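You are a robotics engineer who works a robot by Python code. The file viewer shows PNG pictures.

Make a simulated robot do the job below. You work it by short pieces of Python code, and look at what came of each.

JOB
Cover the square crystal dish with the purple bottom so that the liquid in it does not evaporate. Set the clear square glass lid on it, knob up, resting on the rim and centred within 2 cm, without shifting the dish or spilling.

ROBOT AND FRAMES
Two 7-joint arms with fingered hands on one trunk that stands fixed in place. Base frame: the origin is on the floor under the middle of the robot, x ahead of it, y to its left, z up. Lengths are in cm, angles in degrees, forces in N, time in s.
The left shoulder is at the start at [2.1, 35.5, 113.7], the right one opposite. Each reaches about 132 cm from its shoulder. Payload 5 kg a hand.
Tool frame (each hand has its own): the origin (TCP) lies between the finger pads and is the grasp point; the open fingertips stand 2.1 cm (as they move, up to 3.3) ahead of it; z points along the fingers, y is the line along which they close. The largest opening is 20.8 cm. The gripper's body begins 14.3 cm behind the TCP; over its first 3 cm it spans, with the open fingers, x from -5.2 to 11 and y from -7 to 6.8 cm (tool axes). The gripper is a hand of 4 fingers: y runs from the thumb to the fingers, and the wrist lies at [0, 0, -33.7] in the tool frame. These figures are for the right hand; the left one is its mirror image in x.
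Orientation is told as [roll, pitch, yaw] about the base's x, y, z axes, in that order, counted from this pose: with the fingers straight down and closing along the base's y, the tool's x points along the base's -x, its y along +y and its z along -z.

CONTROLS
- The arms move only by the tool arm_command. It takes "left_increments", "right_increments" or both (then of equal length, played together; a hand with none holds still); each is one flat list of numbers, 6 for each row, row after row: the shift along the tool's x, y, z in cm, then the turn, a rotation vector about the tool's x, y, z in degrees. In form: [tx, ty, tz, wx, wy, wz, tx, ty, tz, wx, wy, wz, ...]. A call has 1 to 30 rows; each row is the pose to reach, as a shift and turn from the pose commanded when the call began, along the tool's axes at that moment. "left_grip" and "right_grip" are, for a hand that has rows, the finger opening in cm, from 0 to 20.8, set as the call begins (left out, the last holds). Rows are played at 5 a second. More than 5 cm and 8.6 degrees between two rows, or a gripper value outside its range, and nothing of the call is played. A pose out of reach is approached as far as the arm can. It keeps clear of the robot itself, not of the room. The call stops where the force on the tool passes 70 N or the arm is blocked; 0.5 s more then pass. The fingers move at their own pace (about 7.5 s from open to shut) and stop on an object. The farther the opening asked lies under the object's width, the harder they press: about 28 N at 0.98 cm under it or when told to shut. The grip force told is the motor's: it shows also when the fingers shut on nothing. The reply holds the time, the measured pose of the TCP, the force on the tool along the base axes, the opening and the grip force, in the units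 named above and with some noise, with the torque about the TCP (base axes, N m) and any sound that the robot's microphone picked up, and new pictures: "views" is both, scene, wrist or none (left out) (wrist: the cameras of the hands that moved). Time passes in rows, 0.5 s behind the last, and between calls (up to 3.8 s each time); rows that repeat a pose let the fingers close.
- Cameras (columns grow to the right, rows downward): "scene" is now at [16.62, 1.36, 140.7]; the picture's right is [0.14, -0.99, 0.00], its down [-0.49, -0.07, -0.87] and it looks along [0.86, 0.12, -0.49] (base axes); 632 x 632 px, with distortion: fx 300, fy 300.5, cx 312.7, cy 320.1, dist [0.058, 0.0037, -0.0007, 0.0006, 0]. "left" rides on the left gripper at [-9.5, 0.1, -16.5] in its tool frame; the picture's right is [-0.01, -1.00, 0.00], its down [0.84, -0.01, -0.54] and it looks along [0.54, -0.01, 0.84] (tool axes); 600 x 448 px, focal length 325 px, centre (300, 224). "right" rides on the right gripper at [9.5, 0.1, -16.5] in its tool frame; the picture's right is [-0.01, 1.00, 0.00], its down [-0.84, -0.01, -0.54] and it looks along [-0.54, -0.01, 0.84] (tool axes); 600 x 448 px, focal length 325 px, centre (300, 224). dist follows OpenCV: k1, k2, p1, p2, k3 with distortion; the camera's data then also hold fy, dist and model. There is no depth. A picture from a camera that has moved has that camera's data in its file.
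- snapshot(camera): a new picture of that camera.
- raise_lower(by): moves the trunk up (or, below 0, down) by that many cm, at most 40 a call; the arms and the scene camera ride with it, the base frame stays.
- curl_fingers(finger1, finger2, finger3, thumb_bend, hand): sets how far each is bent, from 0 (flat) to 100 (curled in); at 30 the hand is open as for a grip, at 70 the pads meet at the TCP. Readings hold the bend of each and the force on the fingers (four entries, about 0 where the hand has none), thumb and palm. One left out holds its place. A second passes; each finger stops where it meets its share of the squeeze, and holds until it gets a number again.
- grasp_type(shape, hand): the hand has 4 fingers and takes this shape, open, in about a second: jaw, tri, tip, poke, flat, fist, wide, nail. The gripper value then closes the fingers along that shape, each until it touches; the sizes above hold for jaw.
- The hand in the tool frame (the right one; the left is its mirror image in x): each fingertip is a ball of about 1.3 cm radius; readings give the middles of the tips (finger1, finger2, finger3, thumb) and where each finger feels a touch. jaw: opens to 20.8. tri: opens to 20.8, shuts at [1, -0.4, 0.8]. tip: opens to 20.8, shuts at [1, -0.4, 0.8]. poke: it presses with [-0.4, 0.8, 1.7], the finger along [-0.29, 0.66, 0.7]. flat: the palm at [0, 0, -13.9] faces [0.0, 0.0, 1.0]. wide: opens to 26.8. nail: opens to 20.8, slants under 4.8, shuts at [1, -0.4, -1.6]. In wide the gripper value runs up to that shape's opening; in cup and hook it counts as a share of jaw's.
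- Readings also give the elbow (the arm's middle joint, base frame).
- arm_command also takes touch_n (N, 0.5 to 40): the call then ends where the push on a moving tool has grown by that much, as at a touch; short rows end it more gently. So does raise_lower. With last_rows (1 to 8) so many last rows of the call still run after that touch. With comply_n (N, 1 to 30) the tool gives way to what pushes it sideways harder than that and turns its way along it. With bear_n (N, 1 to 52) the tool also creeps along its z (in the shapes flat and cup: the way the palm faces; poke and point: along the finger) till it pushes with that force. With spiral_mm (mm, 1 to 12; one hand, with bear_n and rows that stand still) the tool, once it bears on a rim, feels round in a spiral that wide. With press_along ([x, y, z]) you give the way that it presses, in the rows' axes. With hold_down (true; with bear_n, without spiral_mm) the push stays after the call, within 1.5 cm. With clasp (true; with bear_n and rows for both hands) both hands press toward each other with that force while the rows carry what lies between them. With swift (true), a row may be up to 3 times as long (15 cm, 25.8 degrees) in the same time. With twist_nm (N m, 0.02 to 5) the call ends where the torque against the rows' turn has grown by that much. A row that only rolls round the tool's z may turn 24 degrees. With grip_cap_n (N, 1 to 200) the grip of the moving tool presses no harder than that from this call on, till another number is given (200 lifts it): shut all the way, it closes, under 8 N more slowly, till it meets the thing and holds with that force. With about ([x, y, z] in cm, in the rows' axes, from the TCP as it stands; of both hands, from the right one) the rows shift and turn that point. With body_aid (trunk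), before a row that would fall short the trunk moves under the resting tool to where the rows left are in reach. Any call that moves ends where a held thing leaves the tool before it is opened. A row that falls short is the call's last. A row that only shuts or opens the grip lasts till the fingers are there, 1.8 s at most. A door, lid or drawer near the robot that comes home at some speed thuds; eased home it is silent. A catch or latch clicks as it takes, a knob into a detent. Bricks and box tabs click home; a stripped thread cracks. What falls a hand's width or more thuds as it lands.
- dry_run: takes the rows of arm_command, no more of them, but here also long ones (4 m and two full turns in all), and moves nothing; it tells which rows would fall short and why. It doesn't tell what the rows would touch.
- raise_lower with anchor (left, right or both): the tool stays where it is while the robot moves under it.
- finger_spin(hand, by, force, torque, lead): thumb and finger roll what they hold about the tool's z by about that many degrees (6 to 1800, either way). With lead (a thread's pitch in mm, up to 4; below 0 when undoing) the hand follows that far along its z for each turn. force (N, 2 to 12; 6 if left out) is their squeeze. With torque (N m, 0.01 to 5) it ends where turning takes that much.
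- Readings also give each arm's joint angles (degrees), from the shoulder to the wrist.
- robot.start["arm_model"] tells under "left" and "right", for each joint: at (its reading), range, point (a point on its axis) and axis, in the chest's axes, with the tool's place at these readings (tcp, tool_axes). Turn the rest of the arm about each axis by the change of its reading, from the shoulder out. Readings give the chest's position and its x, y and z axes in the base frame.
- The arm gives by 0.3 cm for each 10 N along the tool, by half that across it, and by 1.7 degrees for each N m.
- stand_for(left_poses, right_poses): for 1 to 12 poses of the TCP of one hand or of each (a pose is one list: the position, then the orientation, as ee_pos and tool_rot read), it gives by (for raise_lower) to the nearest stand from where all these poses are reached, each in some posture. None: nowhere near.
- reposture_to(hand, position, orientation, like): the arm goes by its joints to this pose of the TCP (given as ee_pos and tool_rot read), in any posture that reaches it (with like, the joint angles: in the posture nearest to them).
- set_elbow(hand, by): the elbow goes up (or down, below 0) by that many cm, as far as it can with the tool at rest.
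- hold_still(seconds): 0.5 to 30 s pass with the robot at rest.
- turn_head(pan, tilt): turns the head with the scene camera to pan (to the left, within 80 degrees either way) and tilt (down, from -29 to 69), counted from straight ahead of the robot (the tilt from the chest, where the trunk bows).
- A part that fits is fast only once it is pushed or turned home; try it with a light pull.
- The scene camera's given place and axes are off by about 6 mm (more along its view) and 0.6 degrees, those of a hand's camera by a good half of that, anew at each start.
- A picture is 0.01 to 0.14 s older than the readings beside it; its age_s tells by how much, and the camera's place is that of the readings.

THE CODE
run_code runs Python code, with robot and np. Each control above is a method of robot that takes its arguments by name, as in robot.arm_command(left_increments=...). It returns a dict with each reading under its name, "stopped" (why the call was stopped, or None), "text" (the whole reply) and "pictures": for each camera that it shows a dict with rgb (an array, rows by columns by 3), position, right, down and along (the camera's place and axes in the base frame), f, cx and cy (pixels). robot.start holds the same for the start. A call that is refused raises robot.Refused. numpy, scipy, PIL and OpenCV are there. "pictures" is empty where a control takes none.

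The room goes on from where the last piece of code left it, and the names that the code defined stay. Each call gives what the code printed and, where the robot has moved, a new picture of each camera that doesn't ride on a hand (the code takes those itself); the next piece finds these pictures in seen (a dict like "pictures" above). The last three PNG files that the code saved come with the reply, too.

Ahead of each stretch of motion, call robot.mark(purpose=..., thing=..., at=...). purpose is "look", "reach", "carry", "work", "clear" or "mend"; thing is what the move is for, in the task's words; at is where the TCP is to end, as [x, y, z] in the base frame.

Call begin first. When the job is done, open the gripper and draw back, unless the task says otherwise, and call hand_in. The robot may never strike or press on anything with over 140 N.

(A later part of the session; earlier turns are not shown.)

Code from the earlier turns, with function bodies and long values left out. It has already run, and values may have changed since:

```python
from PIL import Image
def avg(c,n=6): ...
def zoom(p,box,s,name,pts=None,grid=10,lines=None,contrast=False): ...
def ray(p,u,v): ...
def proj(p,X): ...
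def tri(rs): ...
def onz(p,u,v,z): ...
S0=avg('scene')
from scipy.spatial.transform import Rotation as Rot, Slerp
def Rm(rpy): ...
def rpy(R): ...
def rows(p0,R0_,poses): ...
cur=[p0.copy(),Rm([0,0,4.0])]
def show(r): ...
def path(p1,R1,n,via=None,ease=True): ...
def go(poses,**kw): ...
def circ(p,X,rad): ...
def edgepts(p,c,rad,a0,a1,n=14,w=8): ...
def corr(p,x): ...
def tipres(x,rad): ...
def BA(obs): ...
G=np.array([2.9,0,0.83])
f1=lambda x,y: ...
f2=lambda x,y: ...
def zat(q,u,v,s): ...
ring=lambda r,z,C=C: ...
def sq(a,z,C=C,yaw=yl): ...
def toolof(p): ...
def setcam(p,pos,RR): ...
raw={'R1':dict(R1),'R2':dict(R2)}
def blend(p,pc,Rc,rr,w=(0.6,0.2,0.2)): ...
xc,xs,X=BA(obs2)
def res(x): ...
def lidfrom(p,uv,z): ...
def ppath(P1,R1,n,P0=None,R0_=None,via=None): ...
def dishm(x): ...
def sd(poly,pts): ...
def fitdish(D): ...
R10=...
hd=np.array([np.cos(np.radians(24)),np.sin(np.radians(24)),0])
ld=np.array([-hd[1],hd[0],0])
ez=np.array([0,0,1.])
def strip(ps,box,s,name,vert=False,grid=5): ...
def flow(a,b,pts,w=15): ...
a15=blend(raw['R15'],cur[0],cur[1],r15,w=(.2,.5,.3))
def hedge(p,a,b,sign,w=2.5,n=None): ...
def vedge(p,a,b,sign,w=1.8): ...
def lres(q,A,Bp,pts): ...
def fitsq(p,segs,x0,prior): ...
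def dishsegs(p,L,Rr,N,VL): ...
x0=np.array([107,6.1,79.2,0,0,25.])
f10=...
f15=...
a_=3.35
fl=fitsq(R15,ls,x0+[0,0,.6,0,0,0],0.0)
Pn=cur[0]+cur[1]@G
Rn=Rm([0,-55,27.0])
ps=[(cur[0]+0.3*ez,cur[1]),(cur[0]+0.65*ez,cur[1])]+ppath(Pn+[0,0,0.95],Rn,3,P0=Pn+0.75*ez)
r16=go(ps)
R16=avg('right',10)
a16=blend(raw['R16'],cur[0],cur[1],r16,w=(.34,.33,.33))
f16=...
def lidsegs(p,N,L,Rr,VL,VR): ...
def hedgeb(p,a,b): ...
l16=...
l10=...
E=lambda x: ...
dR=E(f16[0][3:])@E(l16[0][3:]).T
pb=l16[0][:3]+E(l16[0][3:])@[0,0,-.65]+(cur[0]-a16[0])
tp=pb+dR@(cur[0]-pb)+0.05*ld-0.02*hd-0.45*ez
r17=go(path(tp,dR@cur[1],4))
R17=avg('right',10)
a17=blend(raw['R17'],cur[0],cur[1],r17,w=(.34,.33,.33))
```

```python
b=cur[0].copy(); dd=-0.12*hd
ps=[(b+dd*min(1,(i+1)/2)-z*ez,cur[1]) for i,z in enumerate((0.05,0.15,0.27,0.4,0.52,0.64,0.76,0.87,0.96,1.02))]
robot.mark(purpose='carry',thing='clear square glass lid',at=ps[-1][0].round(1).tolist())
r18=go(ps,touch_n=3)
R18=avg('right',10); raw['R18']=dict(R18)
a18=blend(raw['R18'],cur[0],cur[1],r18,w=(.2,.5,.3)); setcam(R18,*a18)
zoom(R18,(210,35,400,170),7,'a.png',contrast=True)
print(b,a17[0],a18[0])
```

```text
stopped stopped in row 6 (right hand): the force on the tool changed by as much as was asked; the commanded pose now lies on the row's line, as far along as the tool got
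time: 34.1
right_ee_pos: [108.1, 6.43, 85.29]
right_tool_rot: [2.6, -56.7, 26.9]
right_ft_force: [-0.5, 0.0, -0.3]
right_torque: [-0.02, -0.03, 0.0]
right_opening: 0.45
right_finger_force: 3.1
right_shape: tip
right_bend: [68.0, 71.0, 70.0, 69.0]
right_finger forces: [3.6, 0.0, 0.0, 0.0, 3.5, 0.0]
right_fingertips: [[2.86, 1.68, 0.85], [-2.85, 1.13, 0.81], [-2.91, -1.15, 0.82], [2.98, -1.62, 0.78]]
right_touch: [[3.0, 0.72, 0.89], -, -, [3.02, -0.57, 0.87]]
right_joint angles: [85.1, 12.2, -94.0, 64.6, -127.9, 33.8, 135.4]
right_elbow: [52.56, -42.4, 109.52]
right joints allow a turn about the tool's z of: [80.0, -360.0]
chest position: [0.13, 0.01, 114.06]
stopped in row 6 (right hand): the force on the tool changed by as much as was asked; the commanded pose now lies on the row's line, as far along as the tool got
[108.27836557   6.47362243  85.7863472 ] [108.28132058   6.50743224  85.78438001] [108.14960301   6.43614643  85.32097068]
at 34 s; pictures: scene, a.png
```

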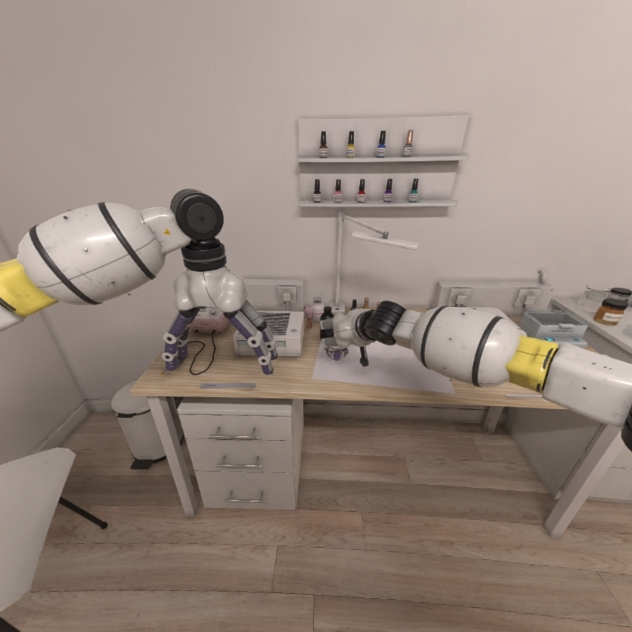

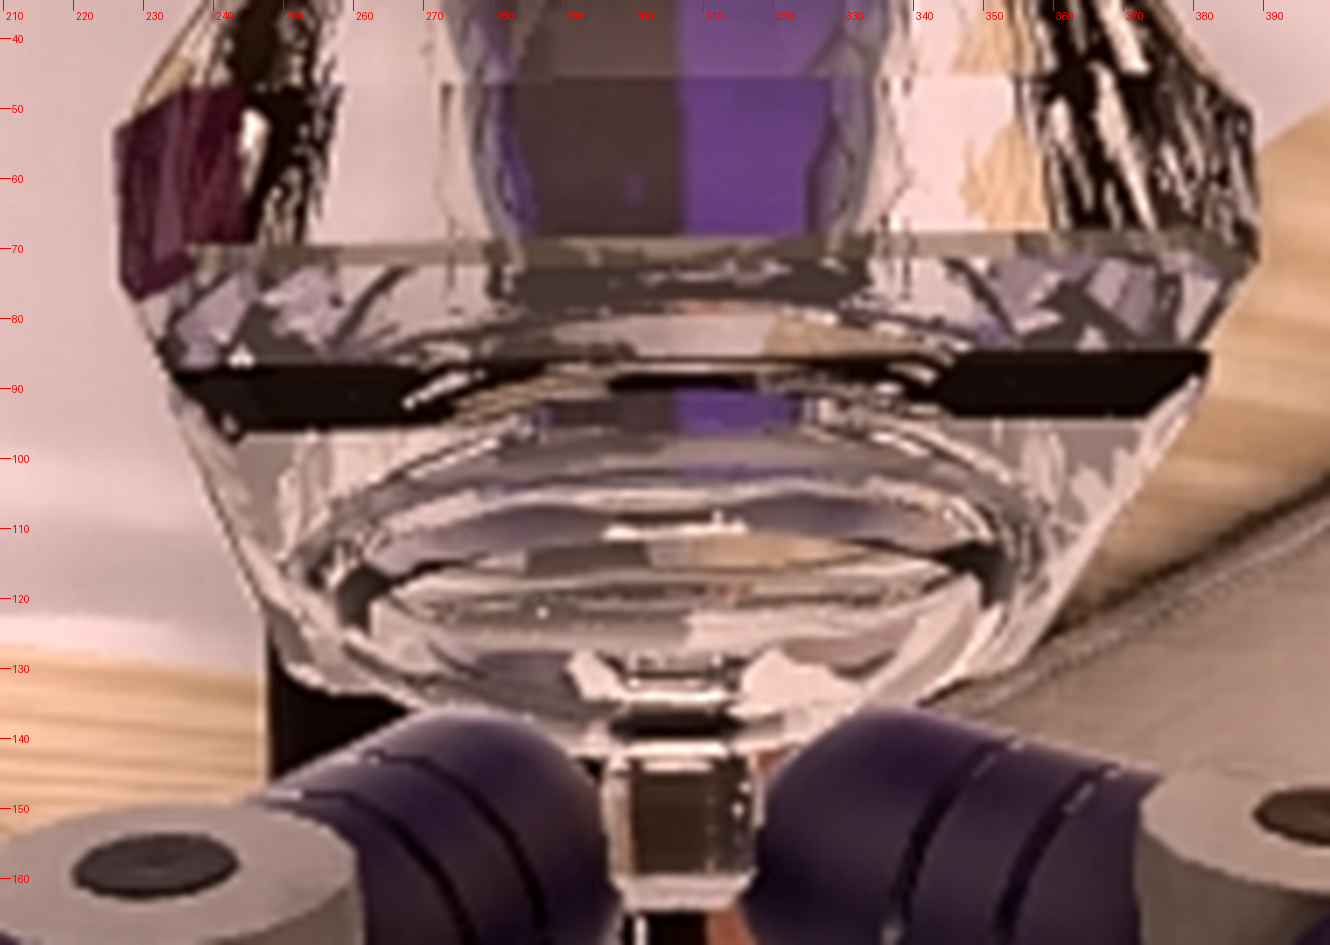

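```python
Rl=ps[-1][1]; cur[0],cur[1]=a18[0].copy(),Rl
b=cur[0].copy()
ps=[(b-z*ez,Rl) for z in (0.07,0.14,0.18,0.18,0.18)]
robot.mark(purpose='work',thing='clear square glass lid',at=ps[-1][0].round(1).tolist())
r19=go(ps)
R19=avg('right',10); raw['R19']=dict(R19)
zoom(R19,(210,35,400,170),7,'a.png',contrast=True)
pp=[(226,53),(227,75),(389,52),(389,71),(306,46),(243,96),(374,93),(306,143),(231,159),(400,151)]
for k,u in zip(pp,flow(R18,R19,pp,11)): print(k,u.round(2))
```

```text
stopped None
time: 35.2
right_ee_pos: [108.08, 6.55, 85.22]
right_tool_rot: [2.7, -56.9, 26.8]
right_ft_force: [0.2, 0.1, 1.0]
right_mean force: [0.41, -0.56, 1.58]
right_torque: [-0.01, -0.02, -0.03]
right_opening: 0.45
right_finger_force: 3.0
right_shape: tip
right_bend: [68.0, 71.0, 70.0, 69.0]
right_finger forces: [4.1, 0.0, 0.0, 0.0, 3.8, 0.0]
right_fingertips: [[2.86, 1.68, 0.85], [-2.85, 1.13, 0.81], [-2.91, -1.15, 0.82], [2.98, -1.62, 0.78]]
right_touch: [[3.08, 0.75, 1.2], -, -, [2.96, -0.57, 0.85]]
right_joint angles: [85.0, 12.1, -94.0, 64.6, -128.0, 33.7, 135.4]
right_elbow: [52.16, -42.85, 109.29]
right joints allow a turn about the tool's z of: [80.0, -360.0]
chest position: [0.12, 0.01, 114.07]
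(226, 53) [-0.36  1.44]
(227, 75) [-0.52  1.46]
(389, 52) [-0.1   1.63]
(389, 71) [-0.07  1.3 ]
(306, 46) [-0.48  2.11]
(243, 96) [-0.53  1.61]
(374, 93) [-0.34  0.33]
(306, 143) [-0.2   0.51]
(231, 159) [0.09 0.04]
(400, 151) [-0.01  0.  ]
at 35 s; pictures: scene, a.png
```

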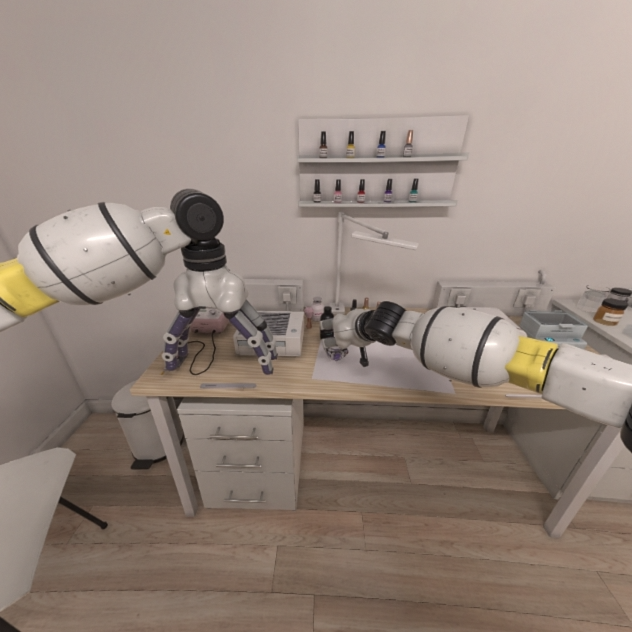

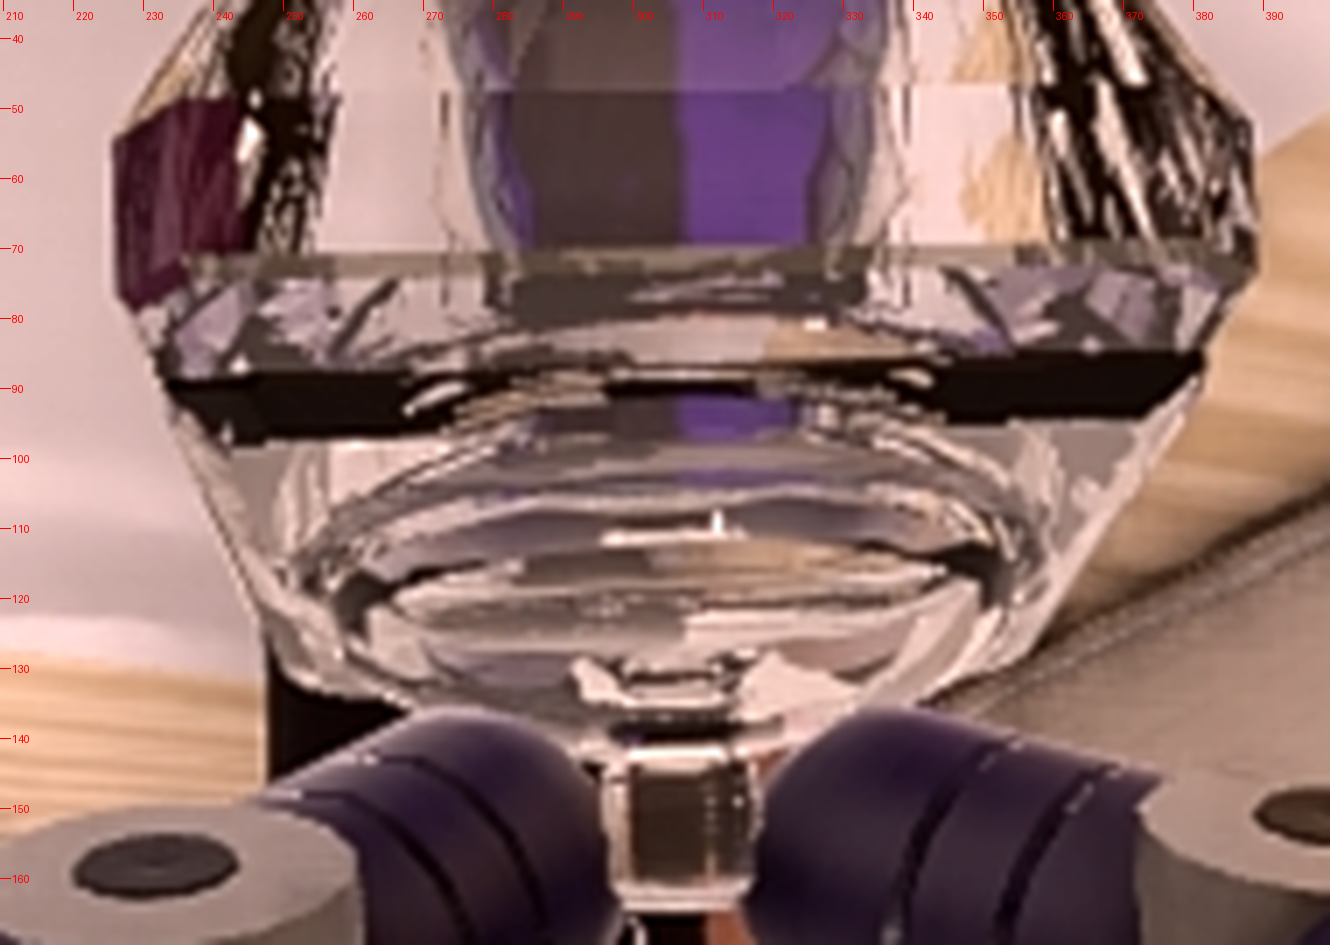

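```python
b=cur[0].copy()
ps=[(b+z*ez,Rl) for z in (0.12,0.16,0.2,0.25)]
robot.mark(purpose='clear',thing='clear square glass lid',at=ps[-1][0].round(1).tolist())
r20=go(ps,right_grip=3.5)
R20=avg('right',10); raw['R20']=dict(R20)
zoom(R20,(210,35,400,175),7,'a.png',contrast=True)
```

```text
stopped None
time: 36.4
right_ee_pos: [108.06, 6.5, 85.45]
right_tool_rot: [2.6, -56.9, 26.9]
right_ft_force: [0.1, 0.1, 0.0]
right_torque: [0.0, -0.02, 0.02]
right_opening: 3.5
right_finger_force: 0.1
right_shape: tip
right_bend: [63.0, 63.0, 64.0, 63.0]
right_finger forces: [0.0, 0.0, 0.0, 0.0, 0.0, 0.0]
right_fingertips: [[2.88, 3.12, 0.86], [-2.82, 3.02, 0.87], [-2.91, -2.85, 0.79], [3.02, -3.0, 0.94]]
right_joint angles: [85.1, 12.2, -93.9, 64.7, -127.9, 33.9, 135.3]
right_elbow: [52.25, -42.39, 109.42]
right joints allow a turn about the tool's z of: [80.0, -360.0]
chest position: [0.12, 0.01, 114.07]
at 36 s; pictures: scene, a.png
```

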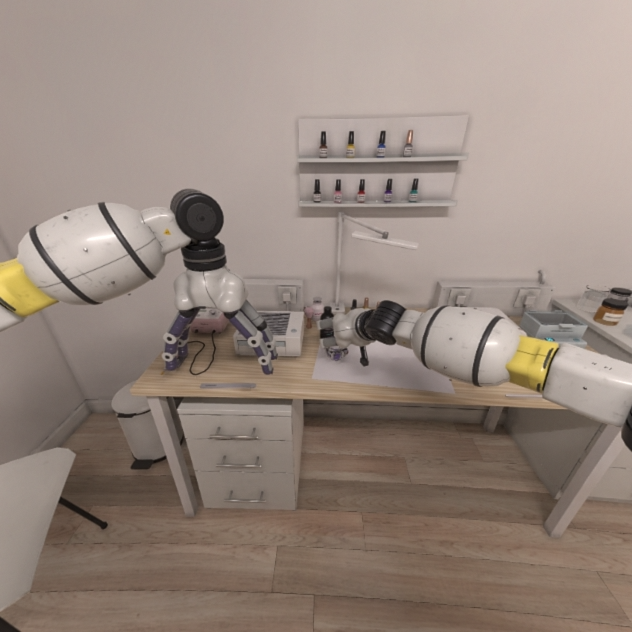

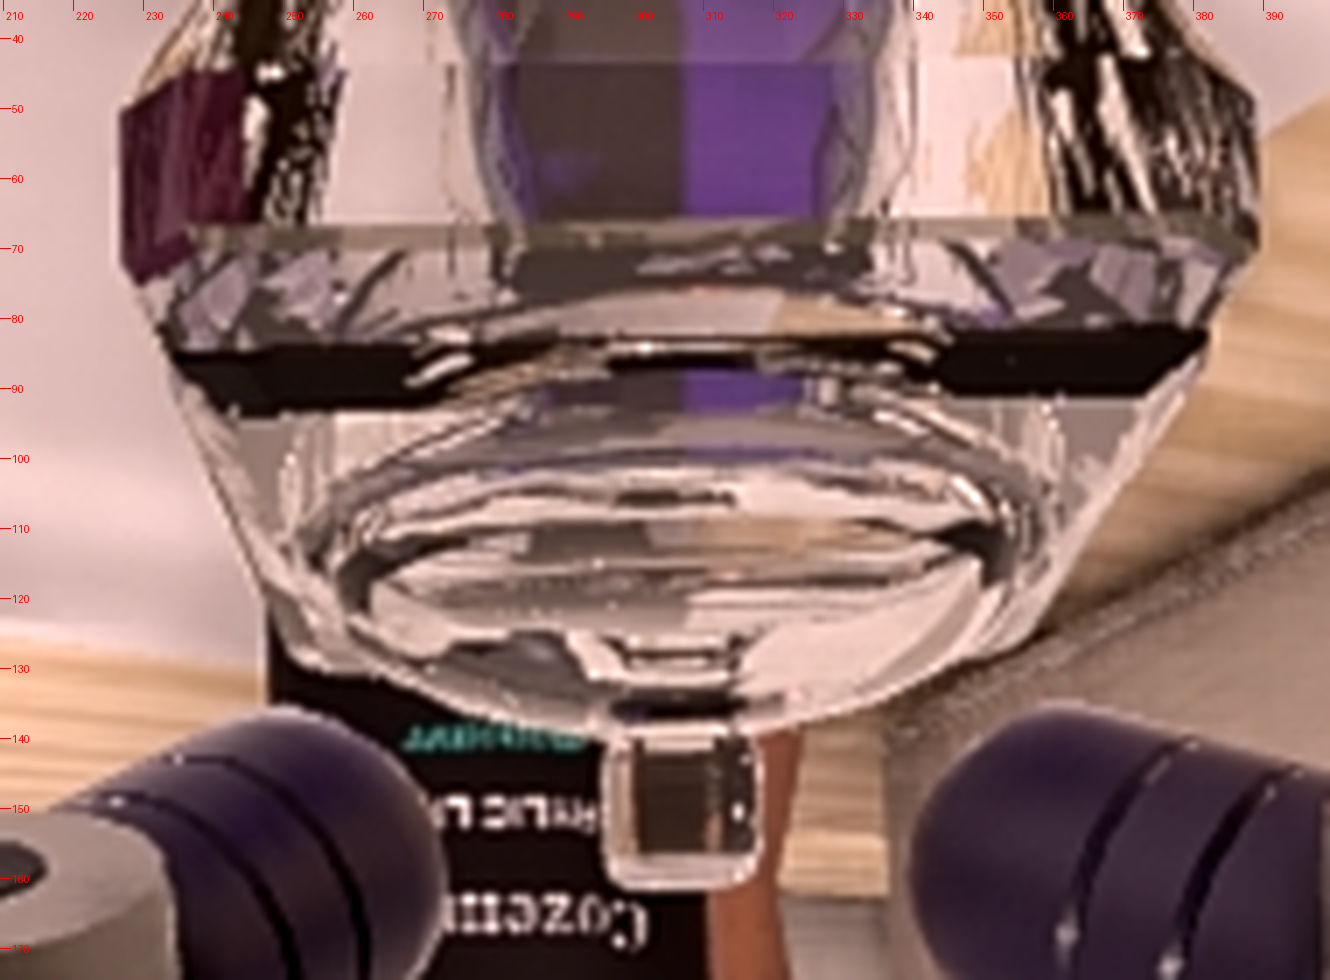

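```python
Pn=cur[0]+cur[1]@G
ps=ppath([87,-9,97],Rm([0,-40,27]),16,via=Pn+[-4,-2,9])
d=robot.dry_run(right_increments=rows(cur[0],cur[1],ps)); print(d['text'])
if 'every row' in d['text']:
    robot.mark(purpose='clear',thing='clear square glass lid',at=ps[-1][0].round(1).tolist())
    r21=go(ps,right_grip=10)
    R21=avg('right',8); S21=avg('scene',8)
    Image.fromarray(R21['rgb']).resize((1200,896),Image.LANCZOS).save('a.png')
    u,v=proj(corr(R21,xc),[107,6,79])[0].astype(int)
    zoom(R21,(u-60,v-50,u+60,v+50),9,'b.png',contrast=True,lines=[proj(corr(R21,xc),sq(3.65,79.15,f10[0][:2],25.5))])
    strip([S0,S21],(290,295,380,400),9,'c.png',grid=10)
```

```text
every row is in reach
right fingertips at the last pose, as now bent (base frame): [[85.6, -6.2, 96.9], [89.5, -4.3, 100.7], [92.2, -9.5, 100.7], [88.3, -11.6, 96.9]]
stopped None
time: 40.1
right_ee_pos: [88.63, -8.19, 99.35]
right_tool_rot: [0.2, -40.2, 27.0]
right_ft_force: [0.8, 0.7, -1.1]
right_torque: [-0.04, 0.04, -0.01]
right_opening: 9.91
right_finger_force: 0.0
right_shape: tip
right_bend: [51.0, 51.0, 51.0, 51.0]
right_finger forces: [0.0, 0.0, 0.0, 0.1, 0.0, 0.1]
right_fingertips: [[2.86, 6.27, 0.88], [-2.93, 6.31, 0.83], [-2.94, -6.23, 0.75], [2.9, -6.33, 0.87]]
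right_joint angles: [100.8, 32.1, -91.6, 97.7, -107.6, 62.0, 134.8]
right_elbow: [46.45, -59.62, 122.23]
right joints allow a turn about the tool's z of: [40.0, -310.0]
chest position: [0.08, 0.05, 114.11]
at 40 s; pictures: scene, a.png, b.png, c.png
```

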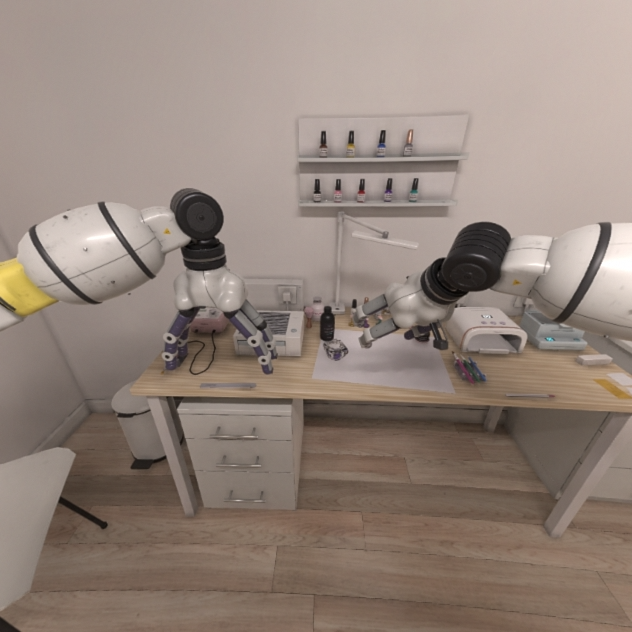

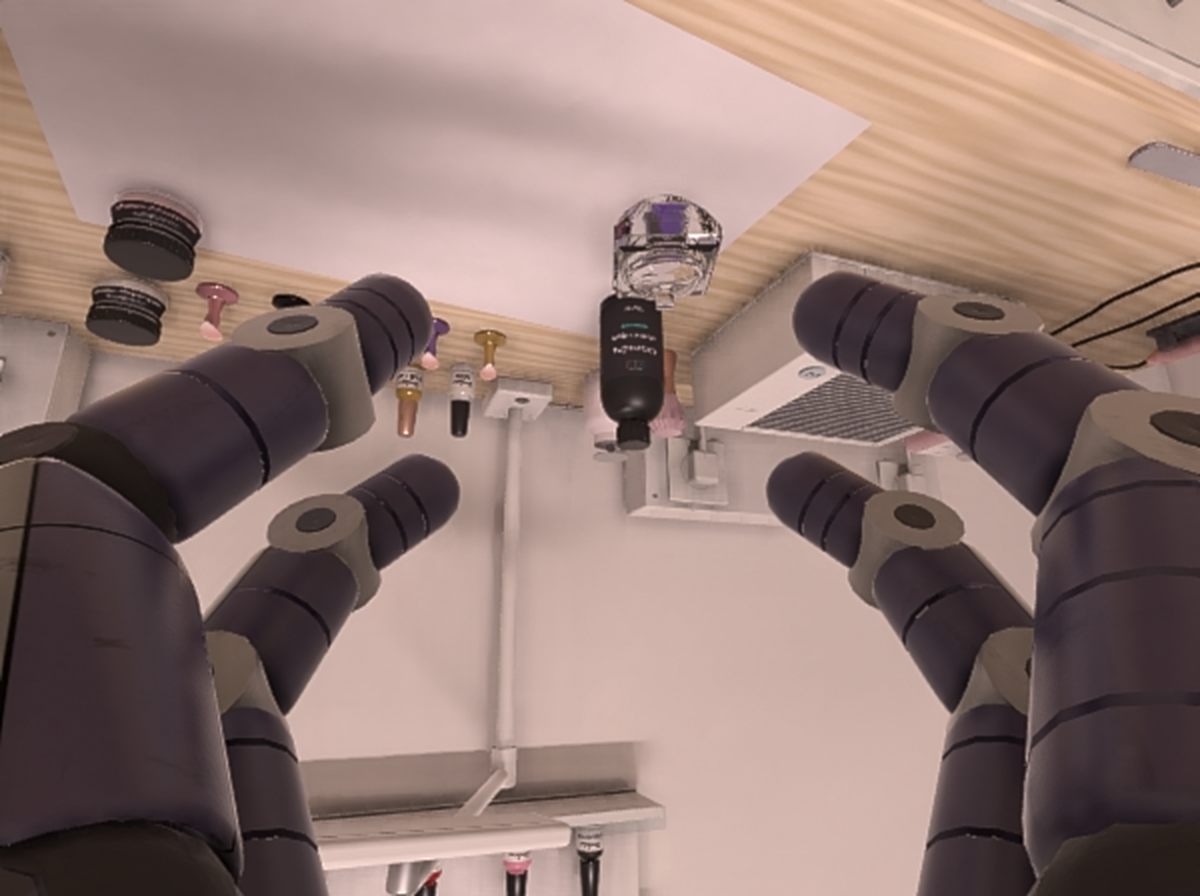

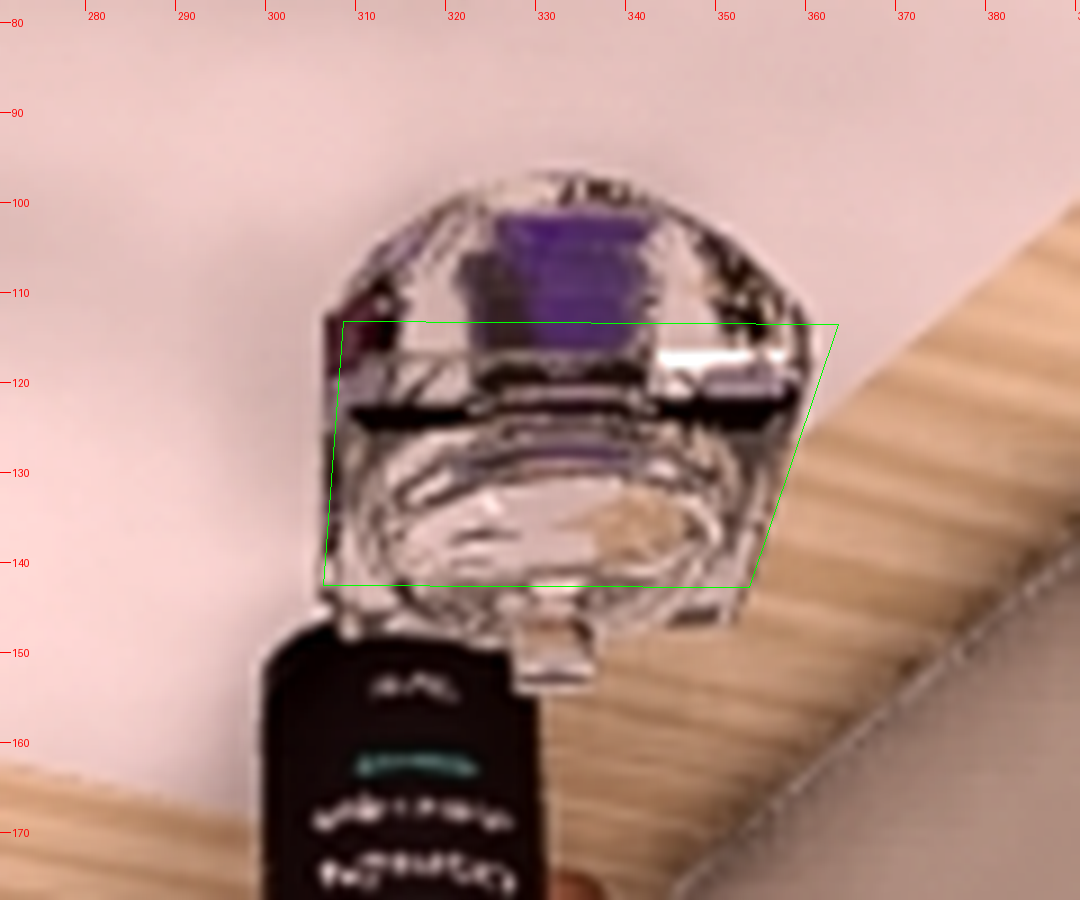

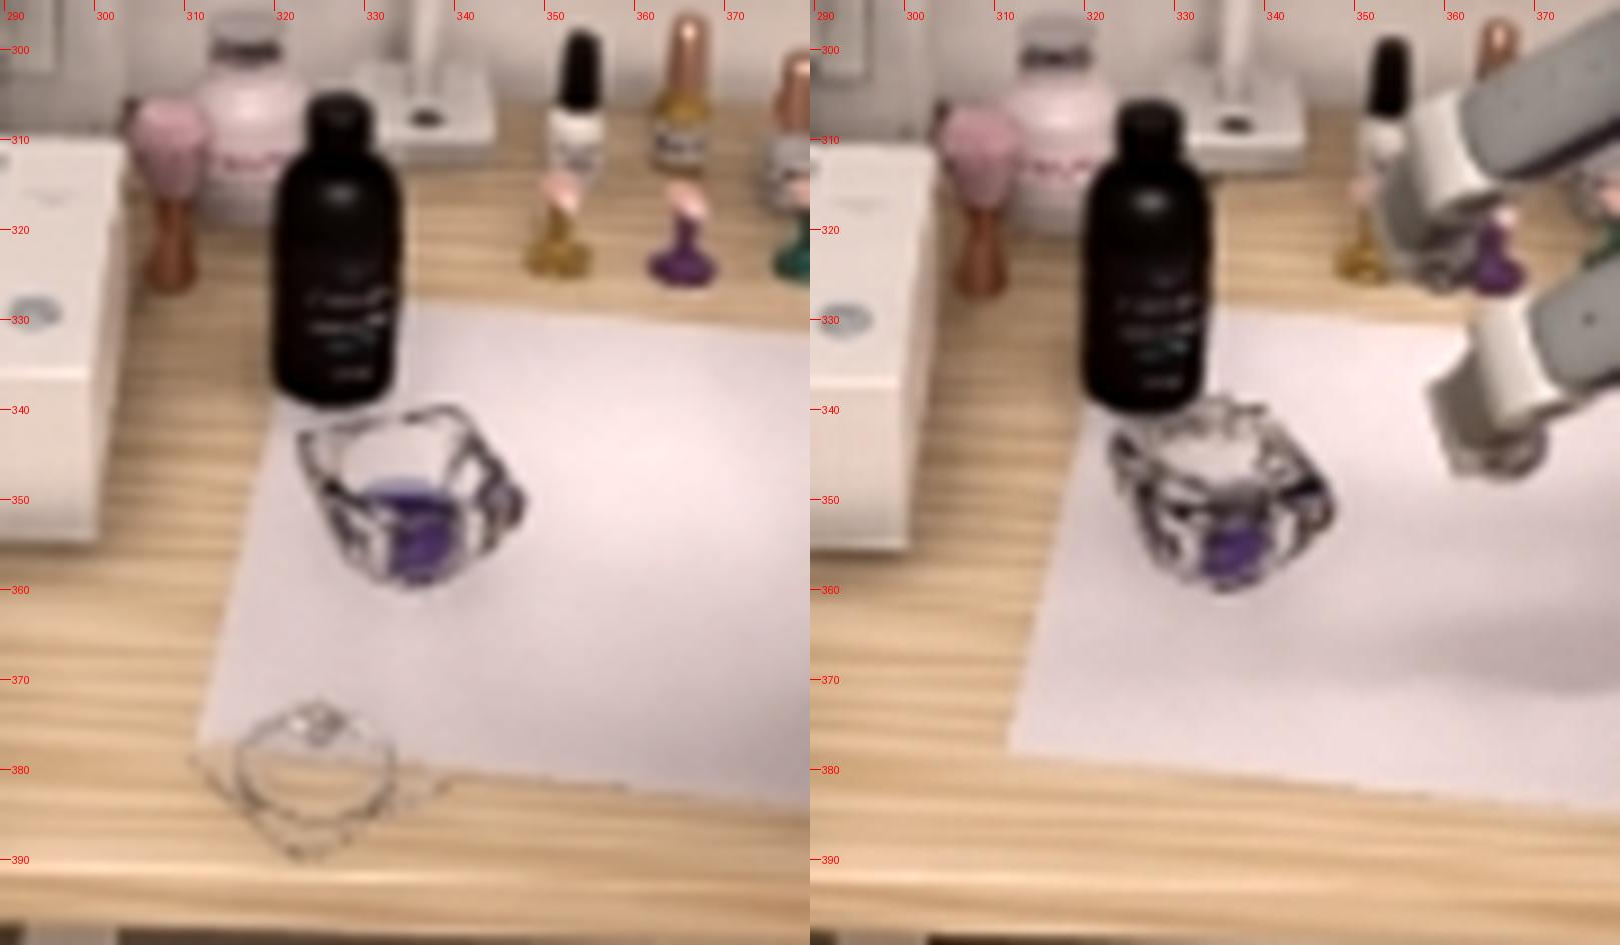

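Request:
hand_in()

```text
Handed in.
```

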